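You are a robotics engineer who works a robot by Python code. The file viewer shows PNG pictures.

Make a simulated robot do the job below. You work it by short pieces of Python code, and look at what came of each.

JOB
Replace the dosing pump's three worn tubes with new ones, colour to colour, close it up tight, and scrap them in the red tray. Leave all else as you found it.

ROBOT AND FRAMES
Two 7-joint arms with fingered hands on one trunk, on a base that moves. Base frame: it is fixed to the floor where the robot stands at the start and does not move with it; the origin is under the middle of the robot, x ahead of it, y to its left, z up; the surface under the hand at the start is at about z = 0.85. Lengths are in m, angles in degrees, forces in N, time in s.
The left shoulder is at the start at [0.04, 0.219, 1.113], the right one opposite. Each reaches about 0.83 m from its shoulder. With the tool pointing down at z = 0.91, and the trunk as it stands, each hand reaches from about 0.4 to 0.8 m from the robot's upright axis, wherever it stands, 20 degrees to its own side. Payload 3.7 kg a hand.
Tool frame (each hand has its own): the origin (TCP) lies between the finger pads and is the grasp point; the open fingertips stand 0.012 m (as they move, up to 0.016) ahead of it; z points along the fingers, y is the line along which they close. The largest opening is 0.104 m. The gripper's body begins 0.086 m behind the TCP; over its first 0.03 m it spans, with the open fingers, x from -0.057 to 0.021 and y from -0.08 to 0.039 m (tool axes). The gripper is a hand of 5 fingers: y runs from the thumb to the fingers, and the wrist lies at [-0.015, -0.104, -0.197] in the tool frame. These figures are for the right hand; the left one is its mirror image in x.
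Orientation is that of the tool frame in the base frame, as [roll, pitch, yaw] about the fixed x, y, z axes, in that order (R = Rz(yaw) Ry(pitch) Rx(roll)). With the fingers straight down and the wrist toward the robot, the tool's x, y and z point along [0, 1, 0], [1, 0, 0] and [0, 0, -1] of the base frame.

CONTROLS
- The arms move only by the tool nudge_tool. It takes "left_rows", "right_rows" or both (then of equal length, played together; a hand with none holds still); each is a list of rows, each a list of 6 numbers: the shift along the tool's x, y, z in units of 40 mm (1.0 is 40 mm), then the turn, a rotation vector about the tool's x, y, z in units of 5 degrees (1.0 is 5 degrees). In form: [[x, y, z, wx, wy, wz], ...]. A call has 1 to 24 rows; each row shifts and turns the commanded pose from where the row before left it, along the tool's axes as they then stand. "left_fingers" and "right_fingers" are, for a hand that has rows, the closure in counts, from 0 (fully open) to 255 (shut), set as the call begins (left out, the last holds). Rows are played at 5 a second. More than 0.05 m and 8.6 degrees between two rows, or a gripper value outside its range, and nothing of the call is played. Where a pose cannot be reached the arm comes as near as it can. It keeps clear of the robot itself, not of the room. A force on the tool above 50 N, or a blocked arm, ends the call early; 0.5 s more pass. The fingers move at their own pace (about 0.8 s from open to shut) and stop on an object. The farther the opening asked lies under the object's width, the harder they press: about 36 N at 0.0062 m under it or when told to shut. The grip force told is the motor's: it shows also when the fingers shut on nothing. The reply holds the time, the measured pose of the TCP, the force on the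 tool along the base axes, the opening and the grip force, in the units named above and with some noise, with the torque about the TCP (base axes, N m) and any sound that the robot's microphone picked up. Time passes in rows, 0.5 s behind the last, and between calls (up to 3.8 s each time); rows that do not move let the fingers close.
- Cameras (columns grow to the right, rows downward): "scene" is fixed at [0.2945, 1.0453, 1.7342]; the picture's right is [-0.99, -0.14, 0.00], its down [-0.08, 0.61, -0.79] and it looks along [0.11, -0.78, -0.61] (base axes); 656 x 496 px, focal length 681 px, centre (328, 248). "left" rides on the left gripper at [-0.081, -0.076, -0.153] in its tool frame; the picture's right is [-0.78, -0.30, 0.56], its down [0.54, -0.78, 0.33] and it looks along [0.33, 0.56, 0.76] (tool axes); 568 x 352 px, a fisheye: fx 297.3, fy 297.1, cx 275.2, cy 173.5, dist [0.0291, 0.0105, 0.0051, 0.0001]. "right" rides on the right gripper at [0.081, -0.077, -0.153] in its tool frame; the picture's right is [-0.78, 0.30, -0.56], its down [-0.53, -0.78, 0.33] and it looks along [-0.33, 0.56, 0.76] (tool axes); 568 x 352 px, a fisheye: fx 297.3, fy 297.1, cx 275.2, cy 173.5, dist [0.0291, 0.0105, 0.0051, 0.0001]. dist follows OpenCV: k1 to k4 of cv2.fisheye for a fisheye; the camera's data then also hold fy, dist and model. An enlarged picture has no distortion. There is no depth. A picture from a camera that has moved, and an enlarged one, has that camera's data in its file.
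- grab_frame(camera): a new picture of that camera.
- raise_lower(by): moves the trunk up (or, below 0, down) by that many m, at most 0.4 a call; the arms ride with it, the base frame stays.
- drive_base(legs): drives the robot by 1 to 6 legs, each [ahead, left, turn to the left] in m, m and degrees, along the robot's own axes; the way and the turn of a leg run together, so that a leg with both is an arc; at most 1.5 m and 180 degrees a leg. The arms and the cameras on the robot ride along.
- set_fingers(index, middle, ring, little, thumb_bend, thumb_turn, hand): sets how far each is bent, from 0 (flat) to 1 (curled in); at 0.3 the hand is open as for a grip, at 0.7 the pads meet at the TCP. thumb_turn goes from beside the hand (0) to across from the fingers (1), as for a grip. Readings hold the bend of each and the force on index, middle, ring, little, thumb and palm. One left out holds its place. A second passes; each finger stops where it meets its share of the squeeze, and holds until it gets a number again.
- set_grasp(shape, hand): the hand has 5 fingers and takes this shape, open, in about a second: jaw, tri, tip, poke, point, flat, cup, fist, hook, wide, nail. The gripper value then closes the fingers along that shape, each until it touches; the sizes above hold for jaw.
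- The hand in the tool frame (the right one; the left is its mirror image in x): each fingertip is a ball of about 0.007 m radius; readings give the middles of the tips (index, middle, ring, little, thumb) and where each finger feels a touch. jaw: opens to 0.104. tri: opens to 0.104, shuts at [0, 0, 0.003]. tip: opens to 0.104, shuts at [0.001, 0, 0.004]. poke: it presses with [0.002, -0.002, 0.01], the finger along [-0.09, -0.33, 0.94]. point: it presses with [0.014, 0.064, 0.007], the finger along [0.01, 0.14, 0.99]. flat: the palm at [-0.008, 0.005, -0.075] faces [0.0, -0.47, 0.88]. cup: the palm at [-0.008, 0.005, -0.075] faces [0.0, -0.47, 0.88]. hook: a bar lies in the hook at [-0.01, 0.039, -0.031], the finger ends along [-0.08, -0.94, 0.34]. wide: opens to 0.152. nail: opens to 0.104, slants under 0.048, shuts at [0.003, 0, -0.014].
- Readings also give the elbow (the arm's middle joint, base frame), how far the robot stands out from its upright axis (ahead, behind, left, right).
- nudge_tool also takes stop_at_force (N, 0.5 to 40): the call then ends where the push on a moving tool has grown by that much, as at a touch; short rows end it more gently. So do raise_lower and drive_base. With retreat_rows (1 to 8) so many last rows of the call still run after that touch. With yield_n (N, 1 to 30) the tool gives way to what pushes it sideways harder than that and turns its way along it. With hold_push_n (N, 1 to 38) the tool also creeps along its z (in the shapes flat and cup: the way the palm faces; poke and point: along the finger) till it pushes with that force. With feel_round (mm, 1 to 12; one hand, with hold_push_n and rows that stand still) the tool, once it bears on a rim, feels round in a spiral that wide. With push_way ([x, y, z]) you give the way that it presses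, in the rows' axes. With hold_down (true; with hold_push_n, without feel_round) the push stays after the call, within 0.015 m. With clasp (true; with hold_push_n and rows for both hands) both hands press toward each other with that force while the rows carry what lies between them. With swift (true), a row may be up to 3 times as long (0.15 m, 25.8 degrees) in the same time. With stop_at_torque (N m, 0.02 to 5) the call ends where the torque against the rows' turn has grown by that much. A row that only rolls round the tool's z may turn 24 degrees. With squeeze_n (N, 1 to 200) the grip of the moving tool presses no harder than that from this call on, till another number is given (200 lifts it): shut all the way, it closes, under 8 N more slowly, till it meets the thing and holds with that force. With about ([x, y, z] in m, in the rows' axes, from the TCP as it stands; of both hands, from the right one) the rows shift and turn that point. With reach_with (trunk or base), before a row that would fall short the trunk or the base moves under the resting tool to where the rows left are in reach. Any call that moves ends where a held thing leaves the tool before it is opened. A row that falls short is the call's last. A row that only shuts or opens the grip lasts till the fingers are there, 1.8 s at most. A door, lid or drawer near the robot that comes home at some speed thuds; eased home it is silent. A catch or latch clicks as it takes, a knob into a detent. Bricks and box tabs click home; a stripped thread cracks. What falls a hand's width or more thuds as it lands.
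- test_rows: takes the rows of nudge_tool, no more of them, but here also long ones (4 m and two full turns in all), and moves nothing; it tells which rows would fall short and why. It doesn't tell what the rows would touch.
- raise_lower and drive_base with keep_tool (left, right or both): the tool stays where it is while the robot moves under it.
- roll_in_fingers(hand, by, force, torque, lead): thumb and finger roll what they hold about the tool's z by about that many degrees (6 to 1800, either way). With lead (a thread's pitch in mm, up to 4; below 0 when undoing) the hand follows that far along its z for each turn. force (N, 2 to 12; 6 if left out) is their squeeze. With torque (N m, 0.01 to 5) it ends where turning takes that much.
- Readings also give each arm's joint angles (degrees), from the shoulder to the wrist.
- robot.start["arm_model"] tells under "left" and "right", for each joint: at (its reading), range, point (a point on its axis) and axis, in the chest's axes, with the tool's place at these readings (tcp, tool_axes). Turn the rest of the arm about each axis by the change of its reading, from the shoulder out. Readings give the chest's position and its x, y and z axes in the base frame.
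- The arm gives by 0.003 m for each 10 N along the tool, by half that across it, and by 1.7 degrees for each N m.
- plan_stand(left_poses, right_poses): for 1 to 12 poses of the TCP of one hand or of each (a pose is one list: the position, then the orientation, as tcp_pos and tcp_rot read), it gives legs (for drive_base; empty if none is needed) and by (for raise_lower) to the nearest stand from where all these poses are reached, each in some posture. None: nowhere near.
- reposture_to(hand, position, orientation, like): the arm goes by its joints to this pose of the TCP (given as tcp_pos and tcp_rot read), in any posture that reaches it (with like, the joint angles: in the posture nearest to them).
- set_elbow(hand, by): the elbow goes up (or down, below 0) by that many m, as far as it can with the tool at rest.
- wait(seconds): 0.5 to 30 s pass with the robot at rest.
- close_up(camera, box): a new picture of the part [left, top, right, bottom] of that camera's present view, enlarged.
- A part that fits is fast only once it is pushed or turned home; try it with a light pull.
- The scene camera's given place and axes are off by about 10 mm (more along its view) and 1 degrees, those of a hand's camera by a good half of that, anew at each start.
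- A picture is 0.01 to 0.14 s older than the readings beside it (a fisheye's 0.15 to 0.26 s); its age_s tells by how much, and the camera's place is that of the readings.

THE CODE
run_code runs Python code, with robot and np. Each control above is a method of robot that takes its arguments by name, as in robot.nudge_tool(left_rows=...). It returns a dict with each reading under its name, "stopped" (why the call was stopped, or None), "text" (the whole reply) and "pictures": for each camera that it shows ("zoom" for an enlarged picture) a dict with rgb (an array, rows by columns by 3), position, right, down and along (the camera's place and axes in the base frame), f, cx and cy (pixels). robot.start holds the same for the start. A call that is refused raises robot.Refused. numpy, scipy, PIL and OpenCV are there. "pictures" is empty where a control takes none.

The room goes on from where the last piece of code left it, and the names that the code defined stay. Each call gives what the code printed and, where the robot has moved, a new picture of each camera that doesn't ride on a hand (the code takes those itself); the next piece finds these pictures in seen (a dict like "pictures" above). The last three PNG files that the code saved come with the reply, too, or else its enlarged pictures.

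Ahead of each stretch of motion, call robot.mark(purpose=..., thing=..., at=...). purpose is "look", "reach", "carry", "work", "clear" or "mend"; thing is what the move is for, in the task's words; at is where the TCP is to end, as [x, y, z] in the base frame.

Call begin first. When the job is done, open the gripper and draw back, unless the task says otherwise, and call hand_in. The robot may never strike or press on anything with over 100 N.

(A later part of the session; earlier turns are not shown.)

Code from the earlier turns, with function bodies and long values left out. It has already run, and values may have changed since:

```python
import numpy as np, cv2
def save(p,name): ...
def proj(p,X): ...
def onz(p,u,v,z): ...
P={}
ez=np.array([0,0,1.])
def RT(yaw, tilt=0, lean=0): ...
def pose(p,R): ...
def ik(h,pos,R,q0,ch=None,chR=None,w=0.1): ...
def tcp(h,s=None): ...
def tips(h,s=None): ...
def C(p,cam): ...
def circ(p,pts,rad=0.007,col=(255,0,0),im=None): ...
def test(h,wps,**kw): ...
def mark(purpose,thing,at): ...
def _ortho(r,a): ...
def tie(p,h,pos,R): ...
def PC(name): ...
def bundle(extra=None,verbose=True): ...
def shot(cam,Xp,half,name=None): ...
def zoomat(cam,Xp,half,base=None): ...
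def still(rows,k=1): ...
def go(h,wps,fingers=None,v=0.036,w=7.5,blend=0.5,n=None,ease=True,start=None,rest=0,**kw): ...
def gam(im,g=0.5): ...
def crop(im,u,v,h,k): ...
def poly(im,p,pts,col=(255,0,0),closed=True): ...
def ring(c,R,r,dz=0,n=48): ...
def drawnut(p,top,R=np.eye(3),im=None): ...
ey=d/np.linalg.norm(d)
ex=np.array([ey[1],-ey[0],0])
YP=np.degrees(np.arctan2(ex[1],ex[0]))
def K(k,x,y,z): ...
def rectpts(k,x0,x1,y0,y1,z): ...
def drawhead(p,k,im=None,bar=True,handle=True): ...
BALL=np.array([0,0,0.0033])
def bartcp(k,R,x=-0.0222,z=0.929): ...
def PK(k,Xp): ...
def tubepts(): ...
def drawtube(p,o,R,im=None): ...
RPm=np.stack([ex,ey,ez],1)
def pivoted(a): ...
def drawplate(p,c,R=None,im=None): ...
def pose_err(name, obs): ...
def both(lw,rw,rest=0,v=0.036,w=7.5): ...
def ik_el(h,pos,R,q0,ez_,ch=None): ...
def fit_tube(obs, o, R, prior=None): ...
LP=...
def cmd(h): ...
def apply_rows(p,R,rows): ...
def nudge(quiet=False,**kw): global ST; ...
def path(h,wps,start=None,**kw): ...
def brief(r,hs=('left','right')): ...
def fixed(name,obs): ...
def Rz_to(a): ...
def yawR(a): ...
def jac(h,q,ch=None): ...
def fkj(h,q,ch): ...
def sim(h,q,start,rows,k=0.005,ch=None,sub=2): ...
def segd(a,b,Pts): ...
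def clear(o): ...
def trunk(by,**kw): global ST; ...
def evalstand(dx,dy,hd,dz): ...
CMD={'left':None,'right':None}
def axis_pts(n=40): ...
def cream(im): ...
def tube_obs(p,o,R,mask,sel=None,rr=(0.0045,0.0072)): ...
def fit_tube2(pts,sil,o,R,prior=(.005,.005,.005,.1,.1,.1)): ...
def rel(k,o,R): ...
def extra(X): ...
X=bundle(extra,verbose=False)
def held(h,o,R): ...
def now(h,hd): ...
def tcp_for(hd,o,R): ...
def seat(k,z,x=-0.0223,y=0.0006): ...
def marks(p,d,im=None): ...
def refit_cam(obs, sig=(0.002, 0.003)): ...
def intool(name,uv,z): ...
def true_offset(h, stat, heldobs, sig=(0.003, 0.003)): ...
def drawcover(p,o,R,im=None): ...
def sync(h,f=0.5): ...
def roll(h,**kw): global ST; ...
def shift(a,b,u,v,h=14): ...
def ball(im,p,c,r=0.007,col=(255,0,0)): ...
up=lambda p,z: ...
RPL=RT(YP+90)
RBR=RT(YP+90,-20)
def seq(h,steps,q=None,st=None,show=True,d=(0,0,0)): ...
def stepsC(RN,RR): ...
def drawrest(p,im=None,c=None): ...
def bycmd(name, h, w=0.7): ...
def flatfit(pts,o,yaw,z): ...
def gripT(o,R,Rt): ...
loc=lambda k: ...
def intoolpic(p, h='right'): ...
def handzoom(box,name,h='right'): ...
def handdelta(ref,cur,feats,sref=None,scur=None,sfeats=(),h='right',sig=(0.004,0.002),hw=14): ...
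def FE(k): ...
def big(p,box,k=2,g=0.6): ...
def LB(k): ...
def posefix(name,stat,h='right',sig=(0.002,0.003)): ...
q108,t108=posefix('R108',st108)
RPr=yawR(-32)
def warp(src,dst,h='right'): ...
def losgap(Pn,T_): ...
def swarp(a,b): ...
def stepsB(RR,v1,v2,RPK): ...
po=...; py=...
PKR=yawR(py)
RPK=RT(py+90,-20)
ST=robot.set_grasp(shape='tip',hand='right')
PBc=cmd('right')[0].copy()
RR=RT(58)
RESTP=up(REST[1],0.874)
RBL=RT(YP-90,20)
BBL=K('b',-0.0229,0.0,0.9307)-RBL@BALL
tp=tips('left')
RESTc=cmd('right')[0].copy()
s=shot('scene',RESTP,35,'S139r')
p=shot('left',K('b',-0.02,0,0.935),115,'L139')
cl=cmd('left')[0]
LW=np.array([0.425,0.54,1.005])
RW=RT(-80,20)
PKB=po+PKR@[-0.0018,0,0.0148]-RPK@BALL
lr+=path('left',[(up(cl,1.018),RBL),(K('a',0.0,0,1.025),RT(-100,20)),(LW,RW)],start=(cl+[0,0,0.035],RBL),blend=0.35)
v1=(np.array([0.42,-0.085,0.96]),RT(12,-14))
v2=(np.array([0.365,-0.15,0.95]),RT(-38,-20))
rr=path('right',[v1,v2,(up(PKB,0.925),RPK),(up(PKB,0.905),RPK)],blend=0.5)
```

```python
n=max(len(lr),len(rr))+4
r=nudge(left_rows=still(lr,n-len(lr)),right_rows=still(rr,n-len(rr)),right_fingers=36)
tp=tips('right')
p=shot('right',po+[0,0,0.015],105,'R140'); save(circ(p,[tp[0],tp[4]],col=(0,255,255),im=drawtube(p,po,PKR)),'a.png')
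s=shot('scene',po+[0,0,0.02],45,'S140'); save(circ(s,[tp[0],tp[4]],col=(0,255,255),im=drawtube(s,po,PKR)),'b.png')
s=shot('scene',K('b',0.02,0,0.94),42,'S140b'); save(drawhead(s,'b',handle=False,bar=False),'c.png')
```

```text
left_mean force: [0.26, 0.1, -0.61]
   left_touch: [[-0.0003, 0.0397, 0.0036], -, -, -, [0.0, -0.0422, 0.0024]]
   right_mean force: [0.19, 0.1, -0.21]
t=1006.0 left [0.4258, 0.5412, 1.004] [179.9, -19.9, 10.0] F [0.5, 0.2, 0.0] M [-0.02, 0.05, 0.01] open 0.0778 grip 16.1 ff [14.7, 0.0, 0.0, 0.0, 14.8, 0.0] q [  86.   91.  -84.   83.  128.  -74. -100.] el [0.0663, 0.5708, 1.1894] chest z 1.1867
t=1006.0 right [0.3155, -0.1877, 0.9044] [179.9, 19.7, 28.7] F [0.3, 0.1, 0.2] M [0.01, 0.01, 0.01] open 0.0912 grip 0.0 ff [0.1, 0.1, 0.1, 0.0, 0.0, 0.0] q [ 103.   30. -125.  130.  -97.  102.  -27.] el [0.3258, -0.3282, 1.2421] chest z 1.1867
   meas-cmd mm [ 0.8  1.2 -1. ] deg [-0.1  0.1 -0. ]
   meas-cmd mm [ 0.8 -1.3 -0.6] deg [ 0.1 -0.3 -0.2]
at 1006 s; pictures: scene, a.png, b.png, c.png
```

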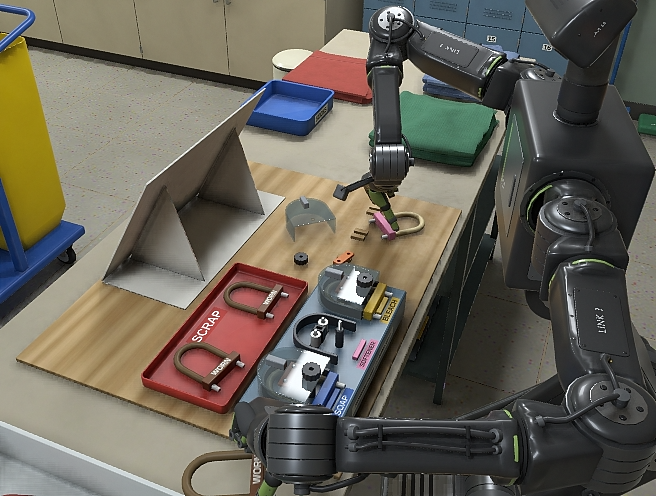

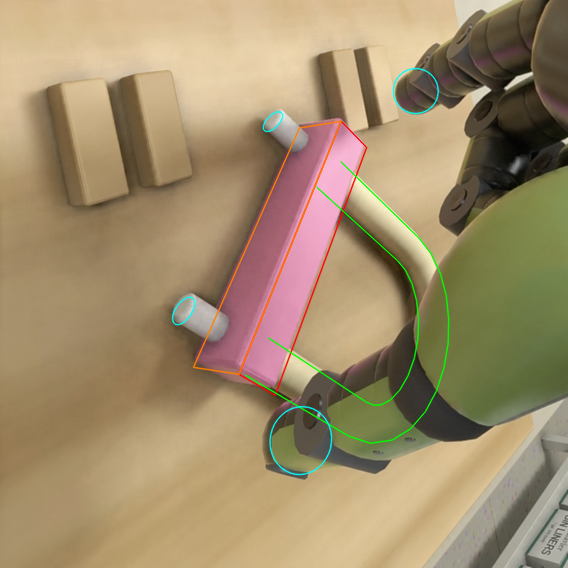

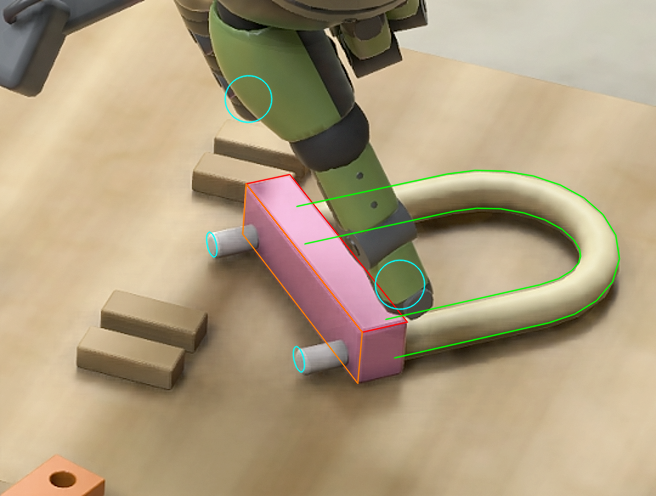

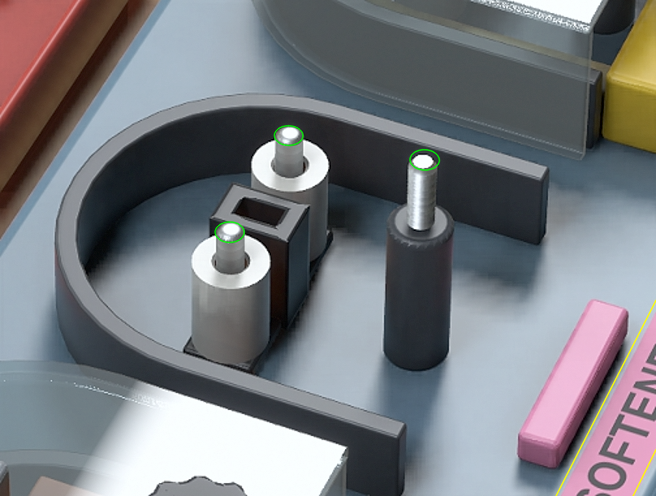

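```python
sync('right',0.7); CMD['right']=(cmd('right')[0],RPK)
mark('reach','new pink tube',PKB)
r=go('right',[(PKB,RPK)],n=6,rest=2,fingers=44)
tp=tips('right'); print([np.round(PKR.T@(tp[i]-po)*1000,1) for i in (0,4)])
p=shot('right',po+[0,0,0.015],115,'R141'); save(circ(p,[tp[0],tp[4]],col=(0,255,255),im=drawtube(p,po,PKR)),'a.png')
s=shot('scene',po+[0,0,0.02],45,'S141'); save(circ(s,[tp[0],tp[4]],col=(0,255,255),im=drawtube(s,po,PKR)),'b.png')
```

```text
right_mean force: [0.06, 2.93, 28.55]
   right_touch: [[-0.0004, 0.0406, 0.0123], -, -, -, [-0.001, -0.0379, 0.0096]]
t=1008.1 right [0.317, -0.1848, 0.8885] [178.2, 19.5, 28.2] F [-0.9, 2.6, 28.0] M [-0.63, -0.24, 0.04] open 0.0722 grip 1.2 ff [22.3, 0.0, 0.0, 0.0, 5.6, 0.1] q [ 100.   28. -126.  128.  -99.  102.  -25.] el [0.3339, -0.317, 1.2299] chest z 1.1873
   meas-cmd mm [ 2.3  1.6 10.4] deg [-1.2 -1.2 -0.1]
[array([-0.8, 37.4, 25.5]), array([ -1.1, -38.9,  24.9])]
at 1008 s; pictures: scene, a.png, b.png
```

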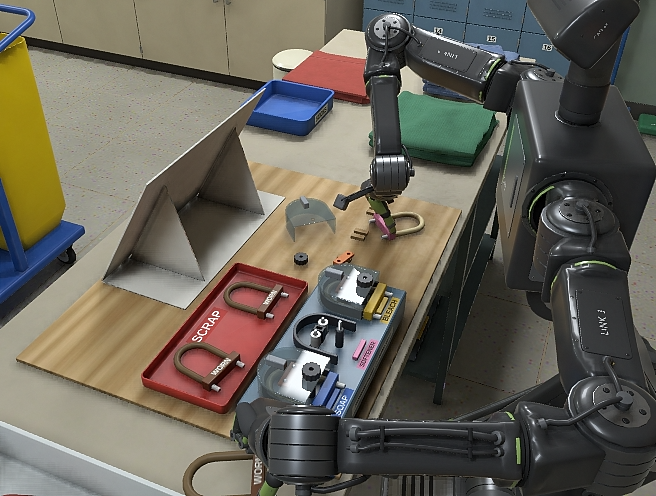

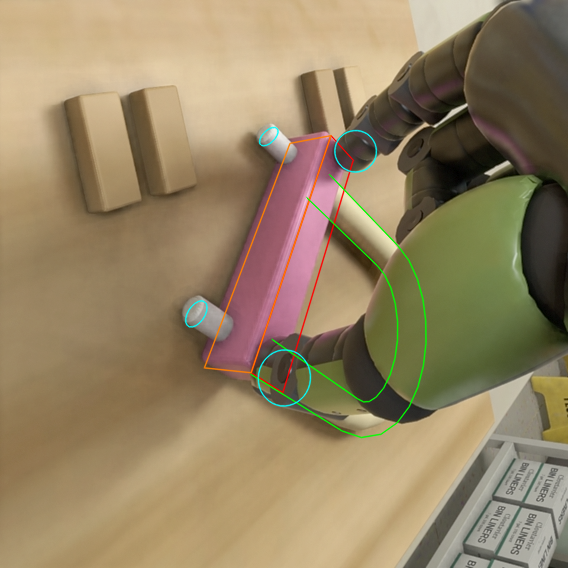

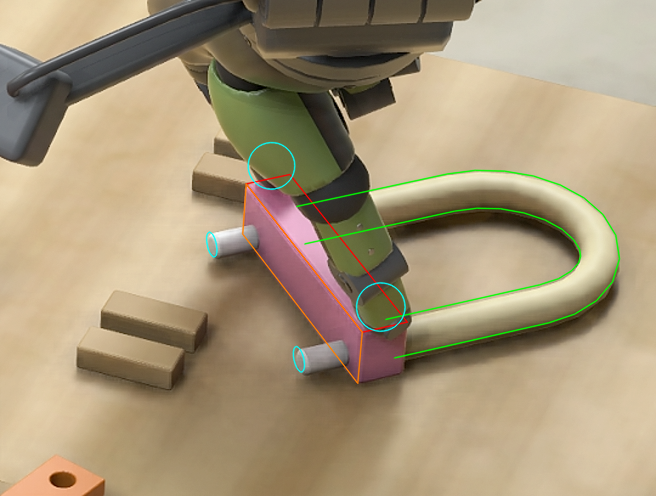

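```python
mark('mend','new pink tube',up(PKB,0.897))
r=go('right',[(up(PKB,0.897),RPK)],n=3,ease=False,rest=3,fingers=34)
tp=tips('right'); print([np.round(PKR.T@(tp[i]-po)*1000,1) for i in (0,4)])
p=shot('right',po+[0,0,0.015],110,'R142'); save(circ(p,[tp[0],tp[4]],col=(0,255,255),im=drawtube(p,po,PKR)),'a.png')
s=shot('scene',po+[0,0,0.02],45,'S142'); save(circ(s,[tp[0],tp[4]],col=(0,255,255),im=drawtube(s,po,PKR)),'b.png')
```

```text
right_mean force: [0.12, 0.09, 0.02]
t=1009.4 right [0.3136, -0.1866, 0.8964] [179.9, 19.6, 28.8] F [1.0, 0.0, 0.0] M [-0.01, 0.0, 0.01] open 0.0899 grip 0.2 ff [0.0, 0.0, 0.0, 0.1, 0.0, 0.0] q [ 102.   29. -125.  129.  -98.  102.  -26.] el [0.3318, -0.3252, 1.2342] chest z 1.1874
   meas-cmd mm [-1.1 -0.2 -0.6] deg [ 0.1 -0.4 -0.1]
[array([-0.8, 53.3, 32.4]), array([ -1.3, -53.6,  32.8])]
at 1009 s; pictures: scene, a.png, b.png
```

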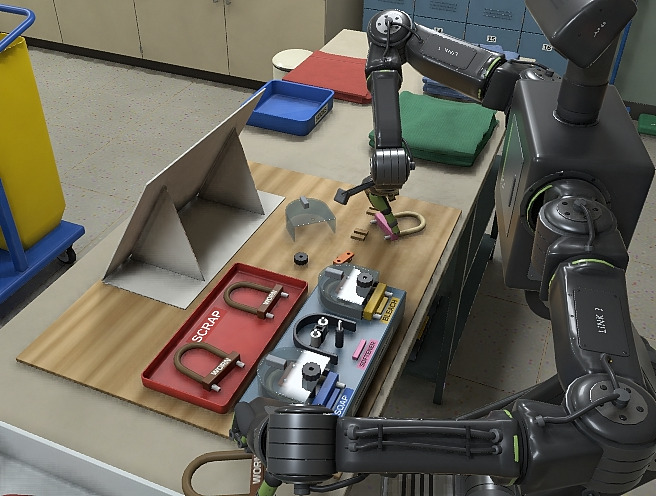

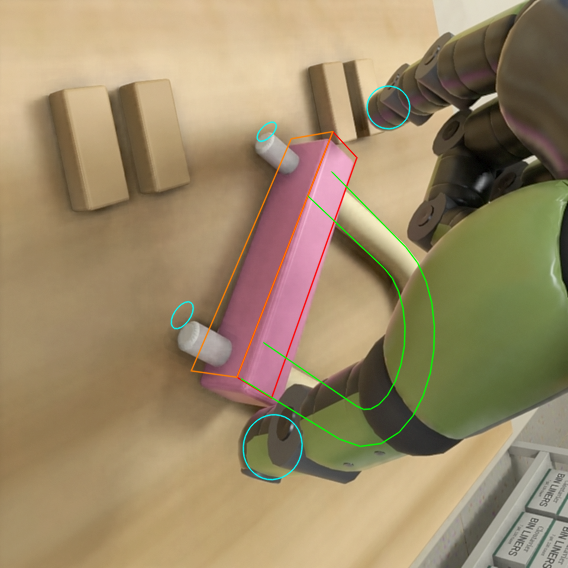

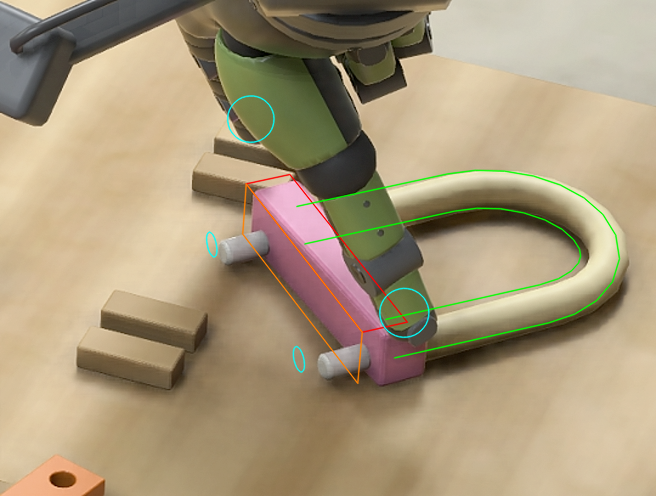

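```python
s=PC('S142'); q=PC('R142')
po,py=flatfit([(s,LP['tL'],226,251),(s,LP['tR'],326,366),(s,LP['NL'],253,190),(s,LP['nr'],384,386),(s,LP['fr'],426,375),(s,LP['NR'],386,332)],po,py,0.8602)
po2,py2=flatfit([(q,LP['tL'],264,146),(q,LP['tR'],190,335),(q,LP['NL'],332,137),(q,LP['FL'],356,162),(q,LP['nr'],202,382)],po,py,0.8602)
PKR=yawR(py); save(drawtube(s,po,PKR),'a.png'); save(drawtube(q,po,PKR),'b.png')
s0=PC('S131p')
for nm,(u,v) in dict(a=(133,123),b=(222,143),c=(121,141)).items(): print(nm,np.round(PKR.T@(onz(s0,u,v,0.868)-po)*1000,1))
```

```text
[   0.3073   -0.1862 -147.1158] rms px 1.4808564730516232
[   0.3088   -0.1875 -147.767 ] rms px 2.264393397928803
a [-2.6 78.3  7.8]
b [17.2 57.5  7.8]
c [-10.6  71.1   7.8]
at 1009 s; pictures: a.png, b.png
```

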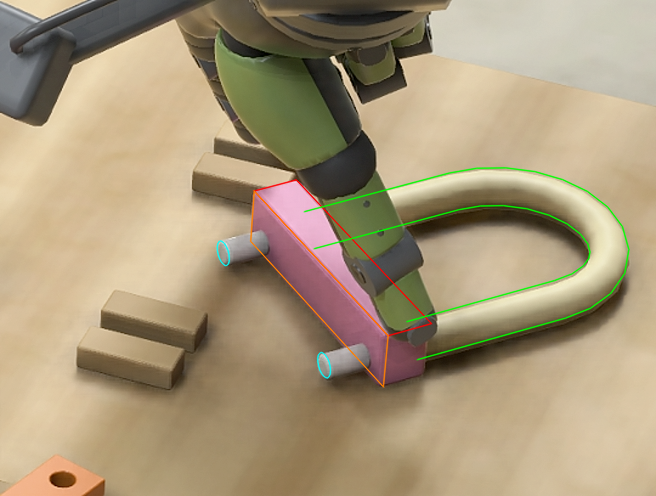

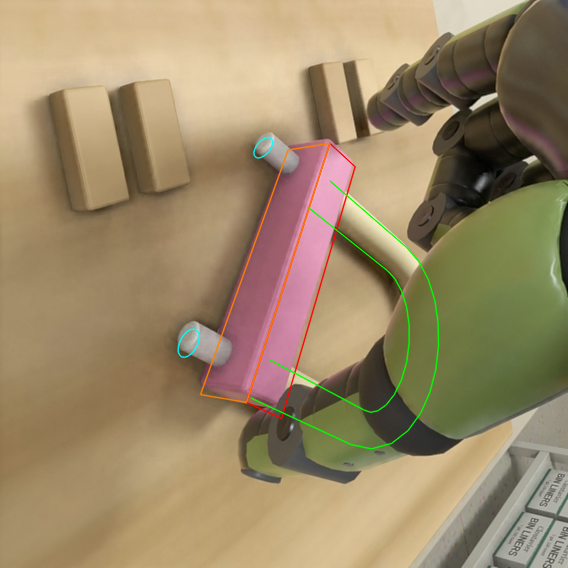

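```python
CMD['right']=(0.75*tcp('right')[0]+0.25*cmd('right')[0],RPK)
py=-147.4; PKR=yawR(py); RPK=RT(py+90,-20); pr=np.array([0.3085,-0.1872,0.8602])
PKB=pr+PKR@[-0.0012,0,0.0140]-RPK@BALL
mark('reach','new pink tube',PKB)
go('right',[(up(PKB,0.893),RPK)],n=2,ease=False,quiet=True)
r=go('right',[(PKB,RPK)],n=4,ease=False,stop_at_force=3.0)
ST=robot.wait(seconds=0.5); brief(ST,['right'])
tp=tips('right'); print([np.round(PKR.T@(tp[i]-pr)*1000,1) for i in (0,4)])
p=shot('right',pr+[0,0,0.015],115,'R143'); save(circ(p,[tp[0],tp[4]],col=(0,255,255),im=drawtube(p,pr,PKR)),'a.png')
s=shot('scene',po+[0,0,0.02],45,'S143'); save(circ(s,[tp[0],tp[4]],col=(0,255,255),im=drawtube(s,po,PKR)),'b.png')
```

```text
t=1011.4 right [0.3097, -0.1846, 0.8771] [179.7, 19.8, 32.3] F [0.7, -0.7, -0.9] M [0.03, -0.01, -0.02] open 0.0899 grip 0.0 ff [0.0, 0.0, 0.0, 0.0, 0.1, 0.1] q [ 100.   27. -128.  130. -102.  100.  -26.] el [0.3408, -0.3148, 1.2235] chest z 1.187
   meas-cmd mm [-0.8  1.3 -0.2] deg [-0.1 -0.3 -0.2]
   right_mean force: [-0.37, 0.11, 0.23]
t=1011.9 right [0.3095, -0.185, 0.877] [179.8, 19.8, 32.3] F [-0.7, -0.6, 0.2] M [0.01, 0.0, 0.0] open 0.0899 grip 0.1 ff [0.1, 0.0, 0.0, 0.1, 0.0, 0.1] q [ 100.   27. -128.  130. -102.  100.  -26.] el [0.3408, -0.3148, 1.2235] chest z 1.187
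[array([-0.7, 52.4, 13.1]), array([ -1.6, -54.5,  13.4])]
at 1012 s; pictures: scene, a.png, b.png
```

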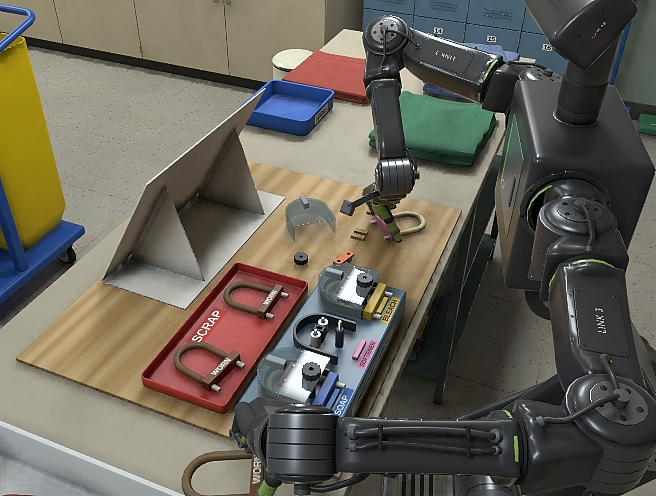

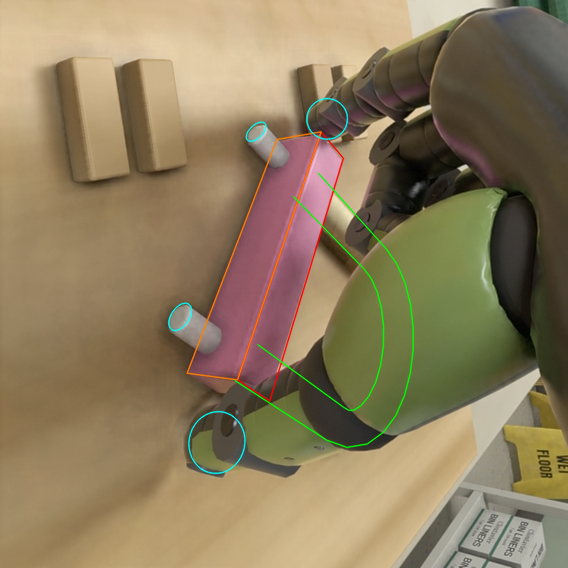

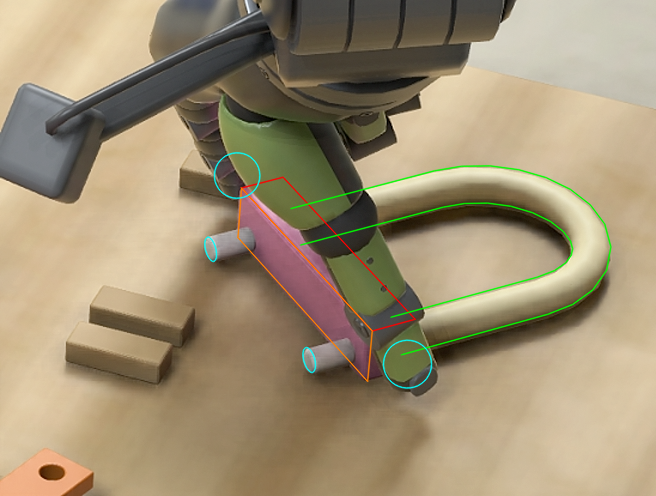

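```python
r=nudge(right_rows=[[0]*6]*6,right_fingers=255,squeeze_n=17)
p=shot('right',pr+[0,0,0.015],100,'R144'); save(np.hstack([gam(warp(P['R106'],P['R144']),0.8),gam(p['rgb'],0.8)]),'a.png')
c0=cmd('right')[0]
RBP=RT(YP+90,-22.5)
BBP=K('b',-0.0222,0,0.9185)+RPm@[-0.0011,0,0.0133]-RBP@BALL
wps=[(up(c0,0.925),RPK),(np.array([0.365,-0.15,0.965]),RT(-38,-21)),(np.array([0.43,-0.05,1.0]),RT(2,-22)),(np.array([0.395,0.11,1.02]),RT(52,-22)),(up(BBP,1.018),RBP),(BBP+[0,0,0.033],RBP)]
rr=path('right',wps,w=7.5,blend=0.45)
o=sim('right',ST['right_joint angles'],cmd('right'),rr); print(len(rr),np.round(o[-1][0]),max(x[2] for x in o),np.round(np.max([x[0] for x in o],0)),np.round(np.min([x[0] for x in o],0)),clear(o))
```

```text
right_mean force: [0.05, 0.03, 0.06]
   right_touch: [[-0.0002, 0.0414, 0.0049], -, -, -, [0.0014, -0.0416, 0.0026]]
t=1014.1 right [0.3095, -0.185, 0.877] [179.8, 19.8, 32.3] F [0.4, -0.8, 0.1] M [0.01, 0.02, 0.02] open 0.0783 grip 17.3 ff [16.1, 0.0, 0.1, 0.0, 15.9, 0.1] q [ 100.   27. -128.  130. -102.  100.  -26.] el [0.3408, -0.3148, 1.2235] chest z 1.187
   meas-cmd mm [-1.   0.9 -0.3] deg [-0.1 -0.3 -0.2]
24 [ 108.  -13. -107.  109. -127.   58. -122.] 7.996141268412686e-11 [ 116.   29. -102.  132.  -96.  103.  -27.] [ 102.  -13. -127.  109. -127.   58. -125.] 0.14891856460461012
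at 1014 s; pictures: scene, a.png
```

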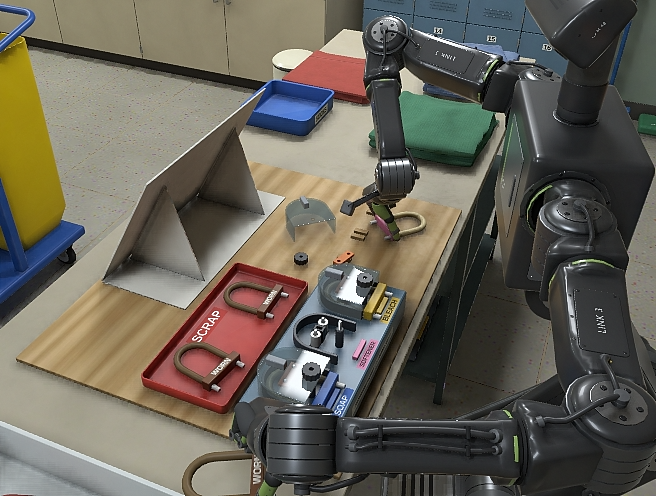

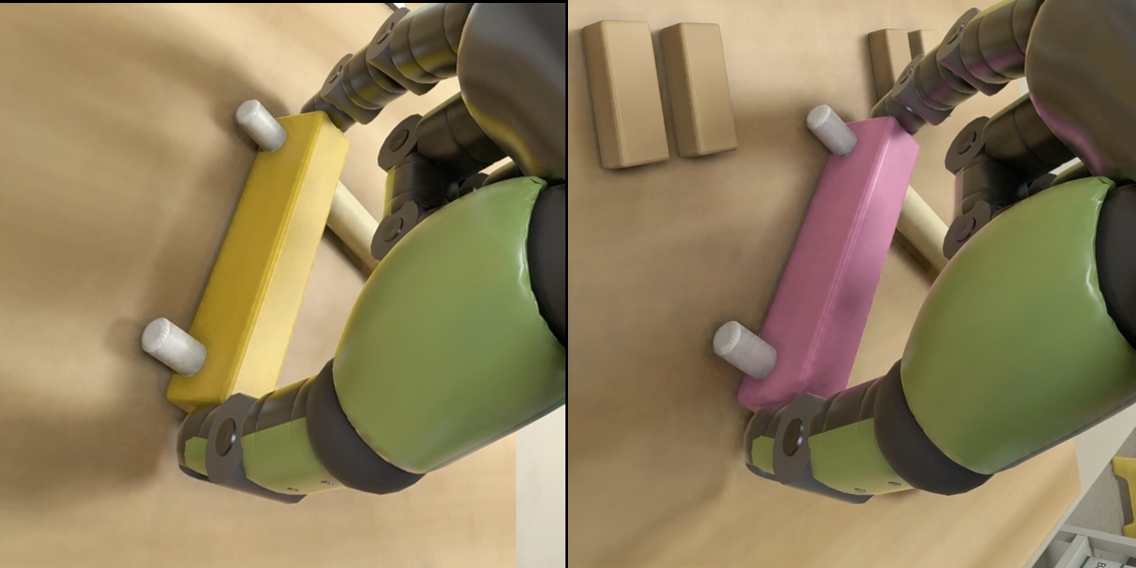

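```python
mark('carry','new pink tube into the softener head',BBP)
r=nudge(right_rows=rr,quiet=True); assert not r['stopped']
ST=robot.wait(seconds=1.2); brief(ST,['right']); print(PK('b',tcp('right')[0]),PK('b',cmd('right')[0]))
p=shot('right',K('b',-0.0,0,0.955),110,'R145'); s=shot('scene',K('b',0.02,0.0,0.955),48,'S145')
save(big(P['R145'],(10,50,350,400),3),'a.png'); save(drawtube(s,seat('b',0.9185+0.033,x=-0.0220,y=0.0),RPm),'b.png')
```

```text
right_mean force: [0.09, -0.08, -0.33]
   right_touch: [[0.0003, 0.0407, 0.0038], -, -, -, [0.001, -0.0411, 0.0025]]
t=1020.6 right [0.3377, 0.2394, 0.9693] [-179.9, 22.5, 165.2] F [-0.1, 0.6, -0.7] M [-0.01, 0.01, -0.01] open 0.0783 grip 17.0 ff [16.1, 0.0, 0.0, 0.0, 16.1, 0.0] q [  92.   -8.  -97.  108. -133.   70. -136.] el [0.3636, -0.1186, 1.1971] chest z 1.1893
[-25.8   1.1 969.3] [-24.6  -0.  967.8]
at 1021 s; pictures: scene, a.png, b.png
```

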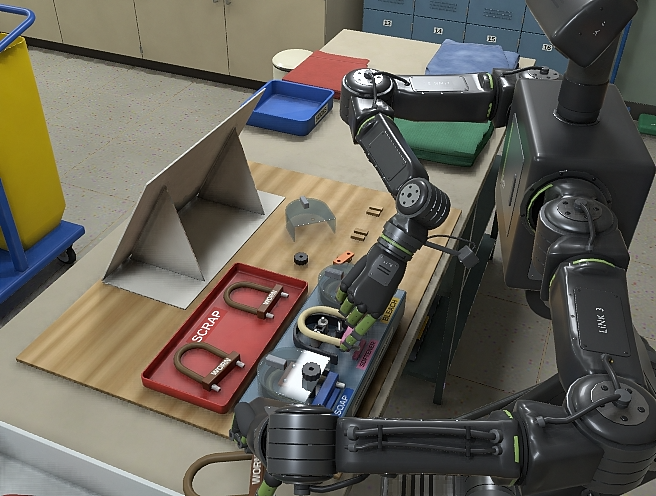

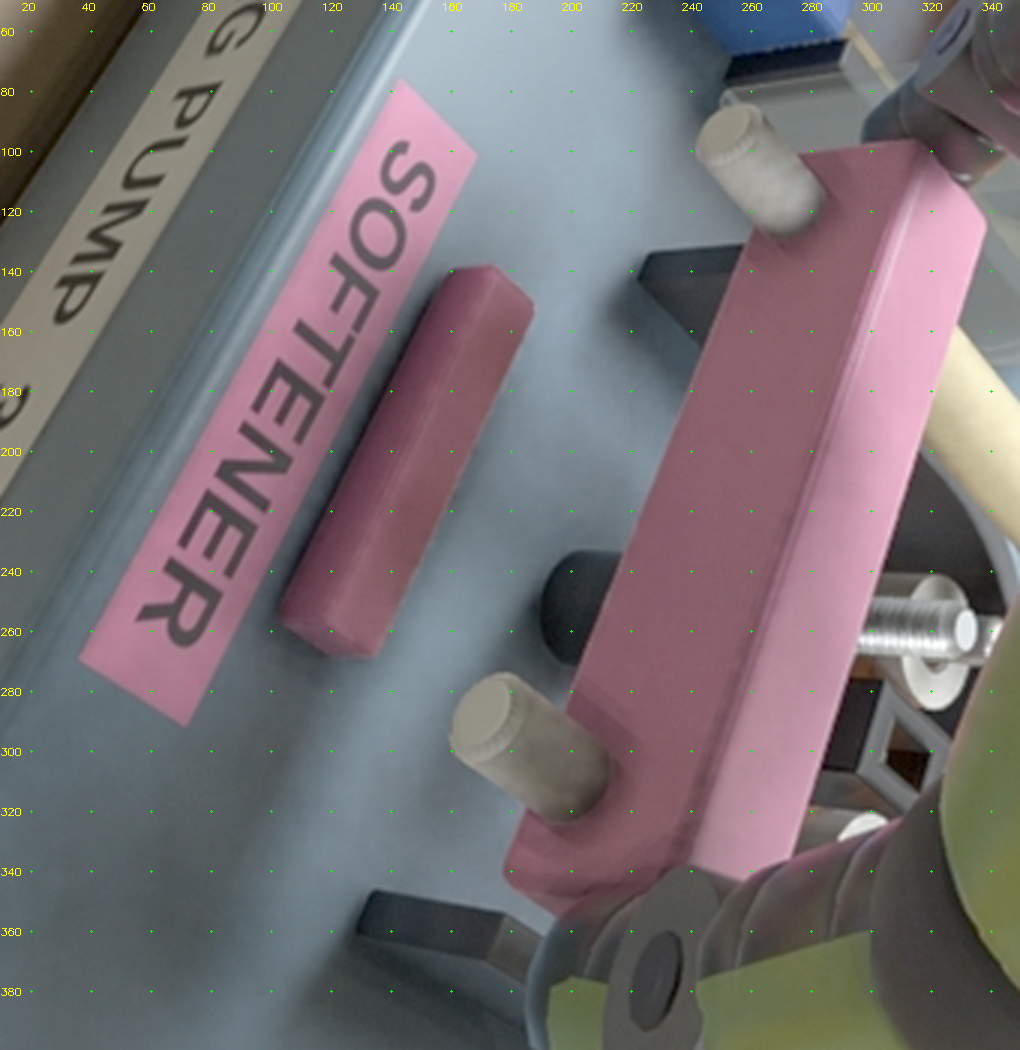

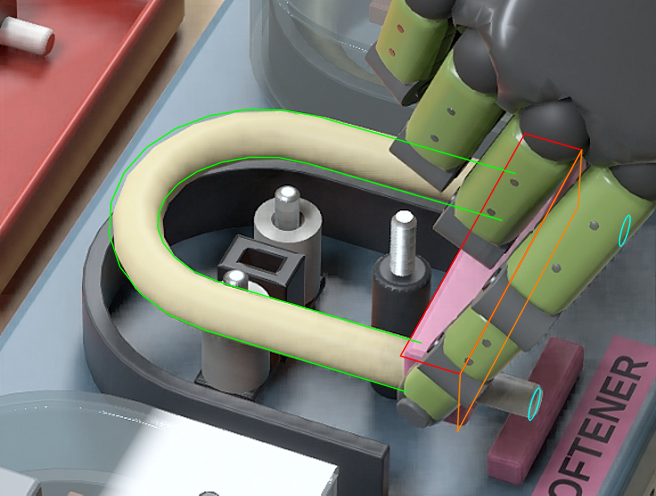

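```python
L_=LB('b')
st145=[('R145',L_['NL'],143,75.5),('R145',L_['FL'],168.5,101.5),('R145',L_['NR'],36,268.5),('R145',L_['FR'],72,292)]
q145,t145=posefix('R145',st145)
print('stud top',proj(q145,K('b',0,0,0.973)),'seen 332,260; label b',PK('b',X['b_lNR']),PK('b',X['b_lNL']),PK('b',X['b_pinR']),PK('b',X['b_pinL']))
pt=[(q145,LP['tL'],252,94.5),(q145,LP['tR'],171.5,288.5),(q145,LP['NL'],317,96),(q145,LP['FL'],339,123),(q145,LP['nr'],176,343)]
s=PC('S145')
o2,R2=fit_tube2(pt,[(s,cream(s['rgb']),None)],seat('b',0.9515),RPm); print('pink',rel('b',o2,R2))
print('wall ends now',PK('b',onz(q145,134,346.5,0.9188)),PK('b',onz(q145,128,360,0.9188)),PK('b',onz(q145,226,134,0.9188)),PK('b',onz(q145,222,143,0.9188)))
print('wall ends c  ',PK('c',onz(q108,122,350.5,0.9188)),PK('c',onz(q108,117,364,0.9188)),PK('c',onz(q108,212,134,0.9188)),PK('c',onz(q108,208,143,0.9188)))
save(drawtube(q145,o2,R2),'a.png'); save(drawtube(s,o2,R2),'b.png')
```

```text
R145 true-read [ 0.  -1.6  1.6] [-0.02  0.    0.07] res [-0.3 -0.3  0.2 -0.3  0.   0.7  0.2 -0.2] true TCP [-24.9 113.7 970.9]
stud top [[333.7602 258.102 ]] seen 332,260; label b [-56.3 -34.5 918.8] [-56.3  35.1 918.8] [ 36.1 -15.6 951.6] [ 36.3  15.7 951.9]
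n sil [42] radius [np.float64(5.5)] rms 0.53
pink (array([-22.9,  -0.3, 952.3]), array([-0.4,  0.8,  0. ]))
wall ends now [-12.4 -38.8 918.8] [-12.4 -43.  918.8] [-12.1  42.7 918.8] [-12.2  38.5 918.8]
wall ends c   [-12.5 -38.9 918.8] [-12.3 -42.9 918.8] [-12.2  43.  918.8] [-12.3  38.7 918.8]
at 1021 s; pictures: a.png, b.png
```

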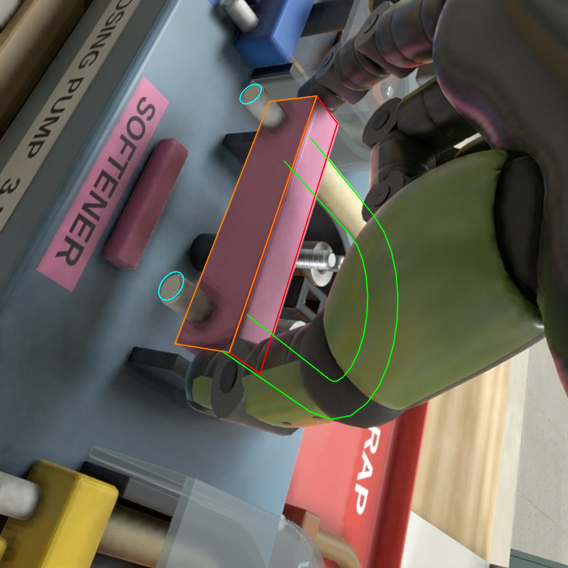

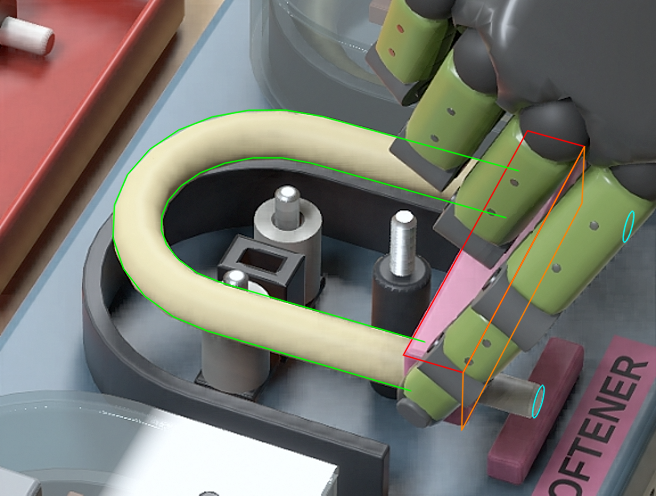

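```python
c1=cmd('right')[0]+ex*0.0007+ey*0.0003
mark('work','seat the pink tube',c1-ez*0.0335)
go('right',[(c1-ez*0.004,RBP)],n=2,ease=False,quiet=True)
r=go('right',[(c1-ez*0.0375,RBP)],n=12,ease=False,stop_at_force=1.5)
ST=robot.wait(seconds=0.5); brief(ST,['right']); print(RPm.T@np.array(ST['right_mean force']))
p=shot('right',K('b',-0.02,0,0.935),110,'R146'); s=shot('scene',K('b',0.02,0.0,0.94),42,'S146')
o=seat('b',0.9187,x=-0.0219,y=0.0)
save(drawtube(s,o,RPm),'b.png'); save(np.hstack([gam(warp(P['R109'],P['R146']),0.7),gam(p['rgb'],0.7)]),'a.png')
```

```text
STOPPED: stopped in row 12 (right hand): the force on the tool changed by as much as was asked; the commanded pose now lies on the row's line, as far along as the tool got
   right_touch: [[0.0, 0.0403, 0.0035], -, -, -, [0.0005, -0.0417, 0.0033]]
t=1024.3 right [0.3378, 0.239, 0.9355] [-179.9, 22.6, 165.2] F [0.2, -0.9, 0.4] M [0.0, -0.04, 0.0] open 0.0782 grip 17.2 ff [15.7, 0.0, 0.1, 0.0, 16.3, 0.0] q [  80.   -7.  -95.  107. -141.   75. -142.] el [0.3545, -0.1266, 1.1267] chest z 1.1859
   right_mean force: [-0.32, -0.33, 0.53]
   right_touch: [[0.0006, 0.0401, 0.0041], -, -, -, [-0.0002, -0.0418, 0.0032]]
t=1024.8 right [0.3379, 0.239, 0.9355] [-179.9, 22.6, 165.2] F [-0.5, -0.6, 0.3] M [0.05, 0.0, 0.04] open 0.0782 grip 17.0 ff [15.7, 0.1, 0.0, 0.0, 16.2, 0.0] q [  80.   -7.  -95.  107. -141.   75. -142.] el [0.3545, -0.1266, 1.1267] chest z 1.186
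[-0.2243 -0.4012  0.53  ]
at 1025 s; pictures: scene, b.png, a.png
```

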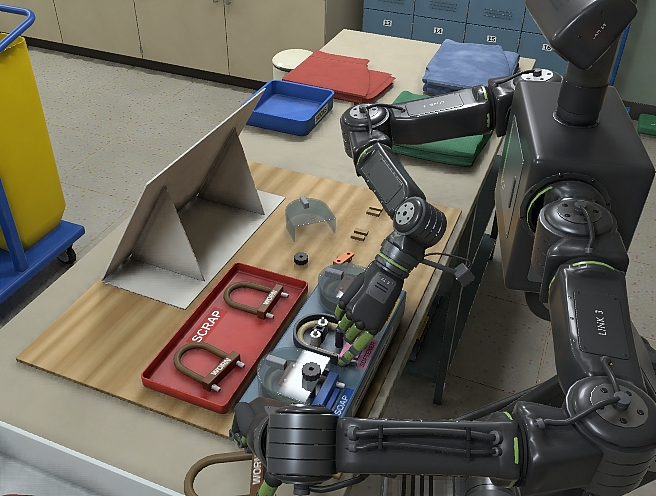

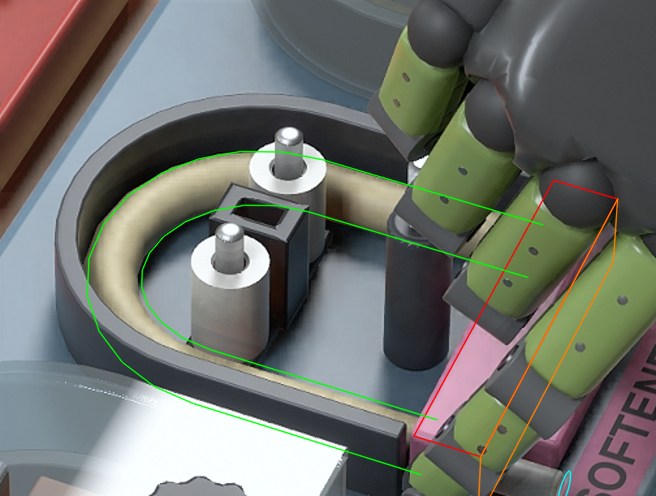

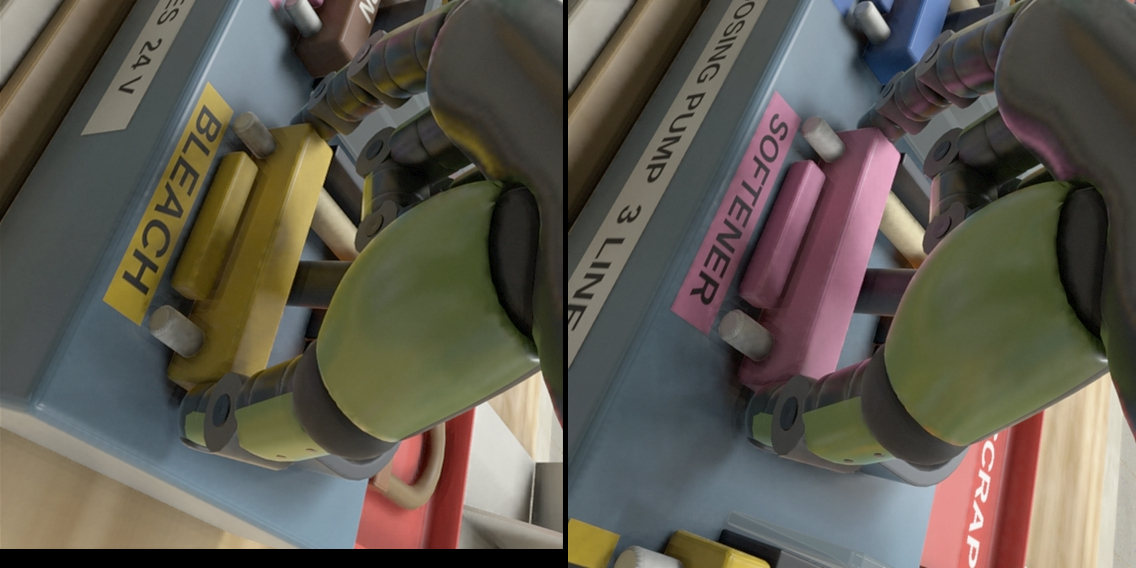

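```python
assert tcp('right')[0][2]<0.9375
s=shot('scene',RESTP,35,'S147r'); hL=onz(s,288,280,0.8732); hR=onz(s,379,213,0.8732)
print(shift(P['S139r'],P['S147r'],379,213,20),hL,hR,np.degrees(np.arctan2(*(hL-hR)[1::-1])))
PLo=(hL+hR)/2; G=up(PLo,0.8739)
CMD['right']=(np.r_[0.7*c1[:2]+0.3*tcp('right')[0][:2],0.9345],RBP); c0=cmd('right')[0]
w1=[(up(c0,1.0),RBR)]; w2=[(up(c0,1.02)+ex*0.02,RT(73,-12)),(np.array([0.42,0.08,1.015]),RT(64,-3)),(up(G,0.95),RR),(up(G,0.89),RR)]
seq('right',[('up',w1),('rest',w2),('grip',[(G,RR)]),('plate',[(up(RESTP,0.95),RR),(np.array([0.43,0.08,1.01]),RT(66)),(up(PBc,1.01),RPL),(PBc,RPL)])],d=np.zeros(3))
mark('clear','pink tube',up(c0,1.0))
r=nudge(right_rows=[[0]*6]*2+path('right',w1,n=5),right_fingers=28,quiet=True)
mark('reach','softener rotor plate on its rest',G)
r=nudge(right_rows=still(path('right',w2,blend=0.45),5),right_fingers=110)
tp=tips('right')
p=shot('right',RESTP,70,'R147'); save(circ(p,[tp[0],tp[4]],col=(0,255,255),im=drawplate(p,PLo,R=RPr)),'a.png')
s=shot('scene',RESTP+[0,0,0.01],35,'S147'); save(circ(s,[tp[0],tp[4]],col=(0,255,255),im=drawplate(s,PLo,R=RPr)),'b.png')
s=shot('scene',K('b',0.02,0,0.94),42,'S147b'); save(np.hstack([P['S134b']['rgb'],s['rgb']]),'c.png')
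```

```text
(array([-0.1749,  0.1285], dtype=float32), 0.99) [ 0.395  -0.047   0.8732] [ 0.3781 -0.0734  0.8732] 57.323326620573056
up         n= 4 q [  86.   -7.  -86.  108. -130.   77. -145.] err 0.0 margin 16 clear 0.126 elbow [ 0.36 -0.12  1.17]
rest       n=14 q [  63.   55.  -80.  127. -119.   54. -164.] err 0.0 margin 8 clear 0.180 elbow [ 0.23 -0.43  1.1 ]
grip       n= 1 q [  61.   54.  -81.  126. -122.   52. -164.] err 0.0 margin 8 clear 0.221 elbow [ 0.23 -0.43  1.09]
plate      n=15 q [  78.    3.  -84.   94. -112.   61. -163.] err 0.0 margin 8 clear 0.130 elbow [ 0.36 -0.18  1.12]
   right_mean force: [0.46, 0.22, -0.04]
t=1031.3 right [0.3866, -0.0599, 0.8893] [-180.0, -0.1, 148.1] F [-0.3, 0.3, -0.3] M [0.01, -0.01, -0.03] open 0.0601 grip 0.0 ff [0.0, 0.0, 0.0, 0.0, 0.0, 0.0] q [  69.   55.  -87.  127. -120.   50. -161.] el [0.2386, -0.4312, 1.1164] chest z 1.1835
   meas-cmd mm [ 0.   0.3 -0.7] deg [0.1 0.1 0.1]
at 1031 s; pictures: scene, a.png, b.png, c.png
```

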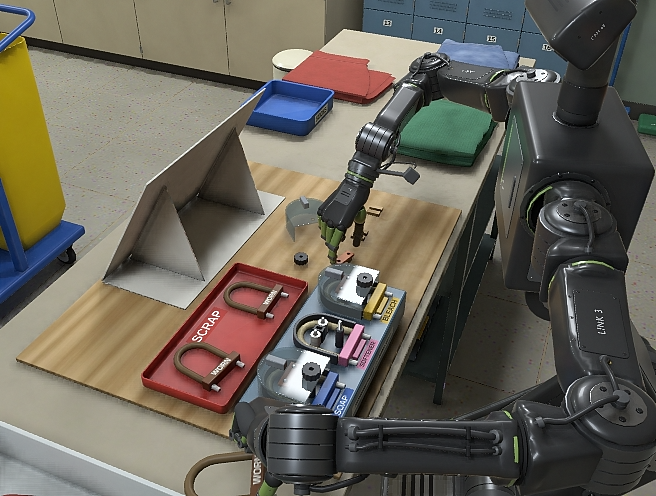

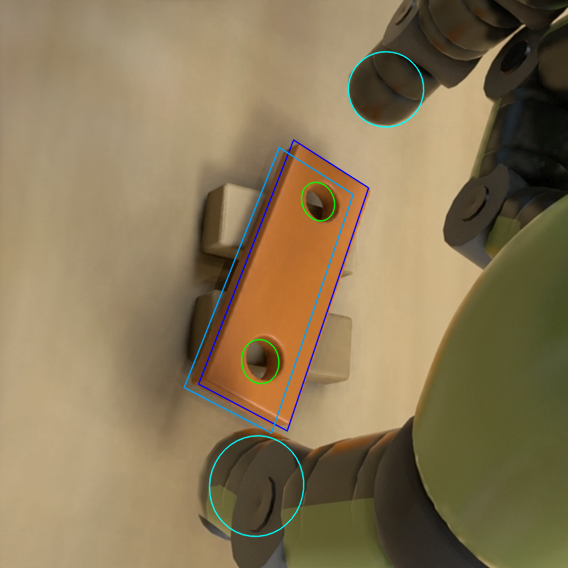

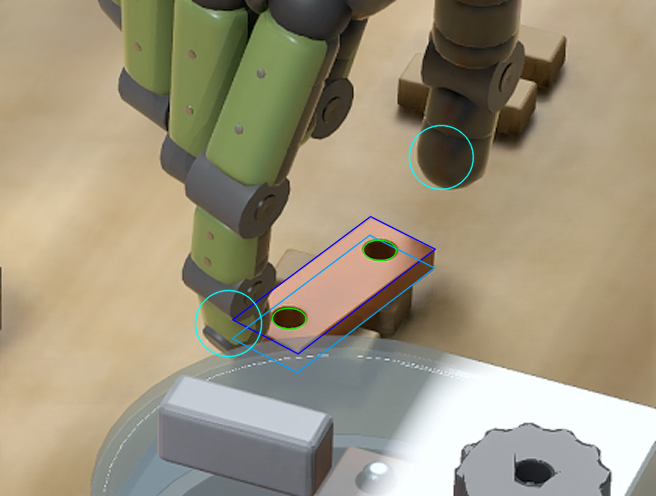

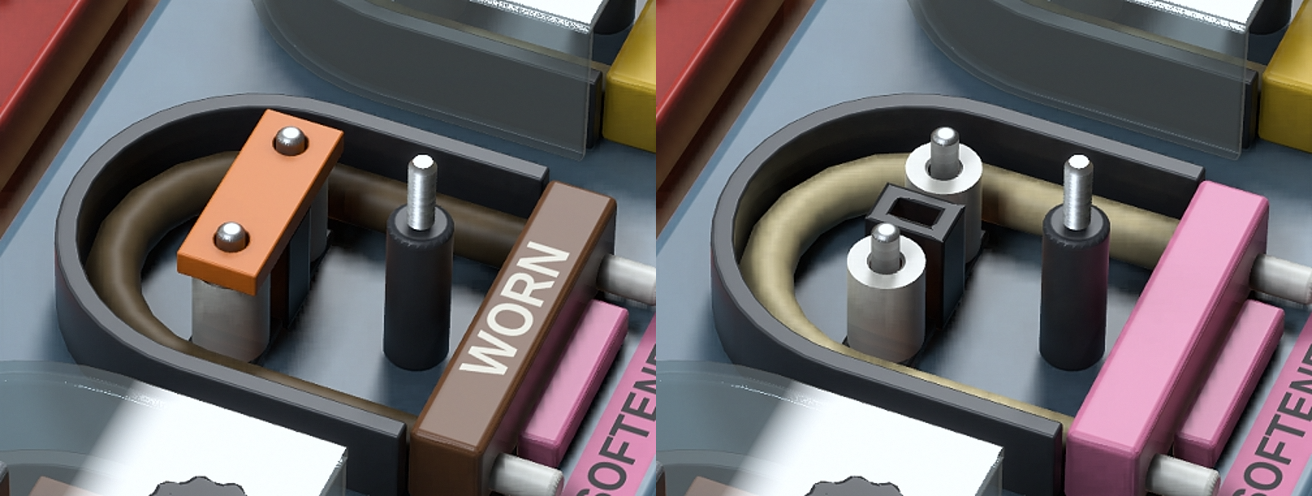

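```python
r=go('right',[(G,RR)],n=4,rest=1,quiet=True)
r=nudge(right_rows=[[0]*6]*6,right_fingers=255,squeeze_n=8)
assert 0.040<r['right_opening']<0.047
mark('carry','softener rotor plate back on its pins',PBc)
wps=[(up(G,0.955),RR),(np.array([0.43,0.07,1.01]),RT(66)),(up(PBc,1.012),RPL),(PBc+[0,0,0.0125],RPL)]
rr=path('right',wps,blend=0.4)
o=sim('right',ST['right_joint angles'],cmd('right'),rr); print(len(rr),np.round(o[-1][0]),max(x[2] for x in o),min(x[0][6] for x in o))
rr[-1:]=[[a*0.65 for a in rr[-1]],[a*0.35 for a in rr[-1]]]
r=nudge(right_rows=still(rr,24-len(rr)))
print(PK('b',tcp('right')[0]),PK('b',cmd('right')[0]))
p=shot('right',K('b',0.03,0,0.952),70,'R148'); s=shot('scene',K('b',0.03,0,0.955),30,'S148')
save(np.hstack([big(P['R136'],(120,80,460,480),2),big(P['R148'],(120,80,460,480),2)]),'a.png'); save(np.hstack([big(P['S136'],(160,80,560,440),2),big(P['S148'],(160,80,560,440),2)]),'b.png')
```

```text
right_mean force: [0.01, -0.04, -0.05]
   right_touch: [[0.0002, 0.0229, 0.0041], -, -, -, [0.0002, -0.0254, 0.0031]]
t=1034.7 right [0.3867, -0.0588, 0.8741] [-180.0, -0.1, 148.1] F [0.4, 0.6, 0.2] M [-0.04, 0.0, -0.02] open 0.0415 grip 7.4 ff [7.7, 0.0, 0.1, 0.0, 7.8, 0.1] q [  67.   54.  -88.  126. -122.   49. -161.] el [0.236, -0.4277, 1.1054] chest z 1.1835
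   meas-cmd mm [0.1 1.4 0.2] deg [0.1 0.1 0.1]
15 [  83.    2.  -87.   93. -108.   58. -161.] 1.2277438755954753e-10 -161.56502203189692
   right_mean force: [-0.12, -0.24, 0.02]
   right_touch: [[0.0002, 0.0233, 0.0042], -, -, -, [-0.0018, -0.0249, 0.0026]]
t=1039.6 right [0.396, 0.2231, 0.9644] [-179.9, 0.3, 164.9] F [-0.1, -0.5, -0.1] M [-0.02, 0.01, -0.02] open 0.0423 grip 7.7 ff [7.7, 0.0, 0.1, 0.0, 7.7, 0.0] q [  83.    3.  -87.   94. -109.   58. -161.] el [0.366, -0.1803, 1.1493] chest z 1.1851
   meas-cmd mm [-1.5  0.8  1.6] deg [-0.2 -0.3 -0.2]
[ 34.8   0.4 964.4] [ 36.4  -0.  962.8]
at 1040 s; pictures: scene, a.png, b.png
```

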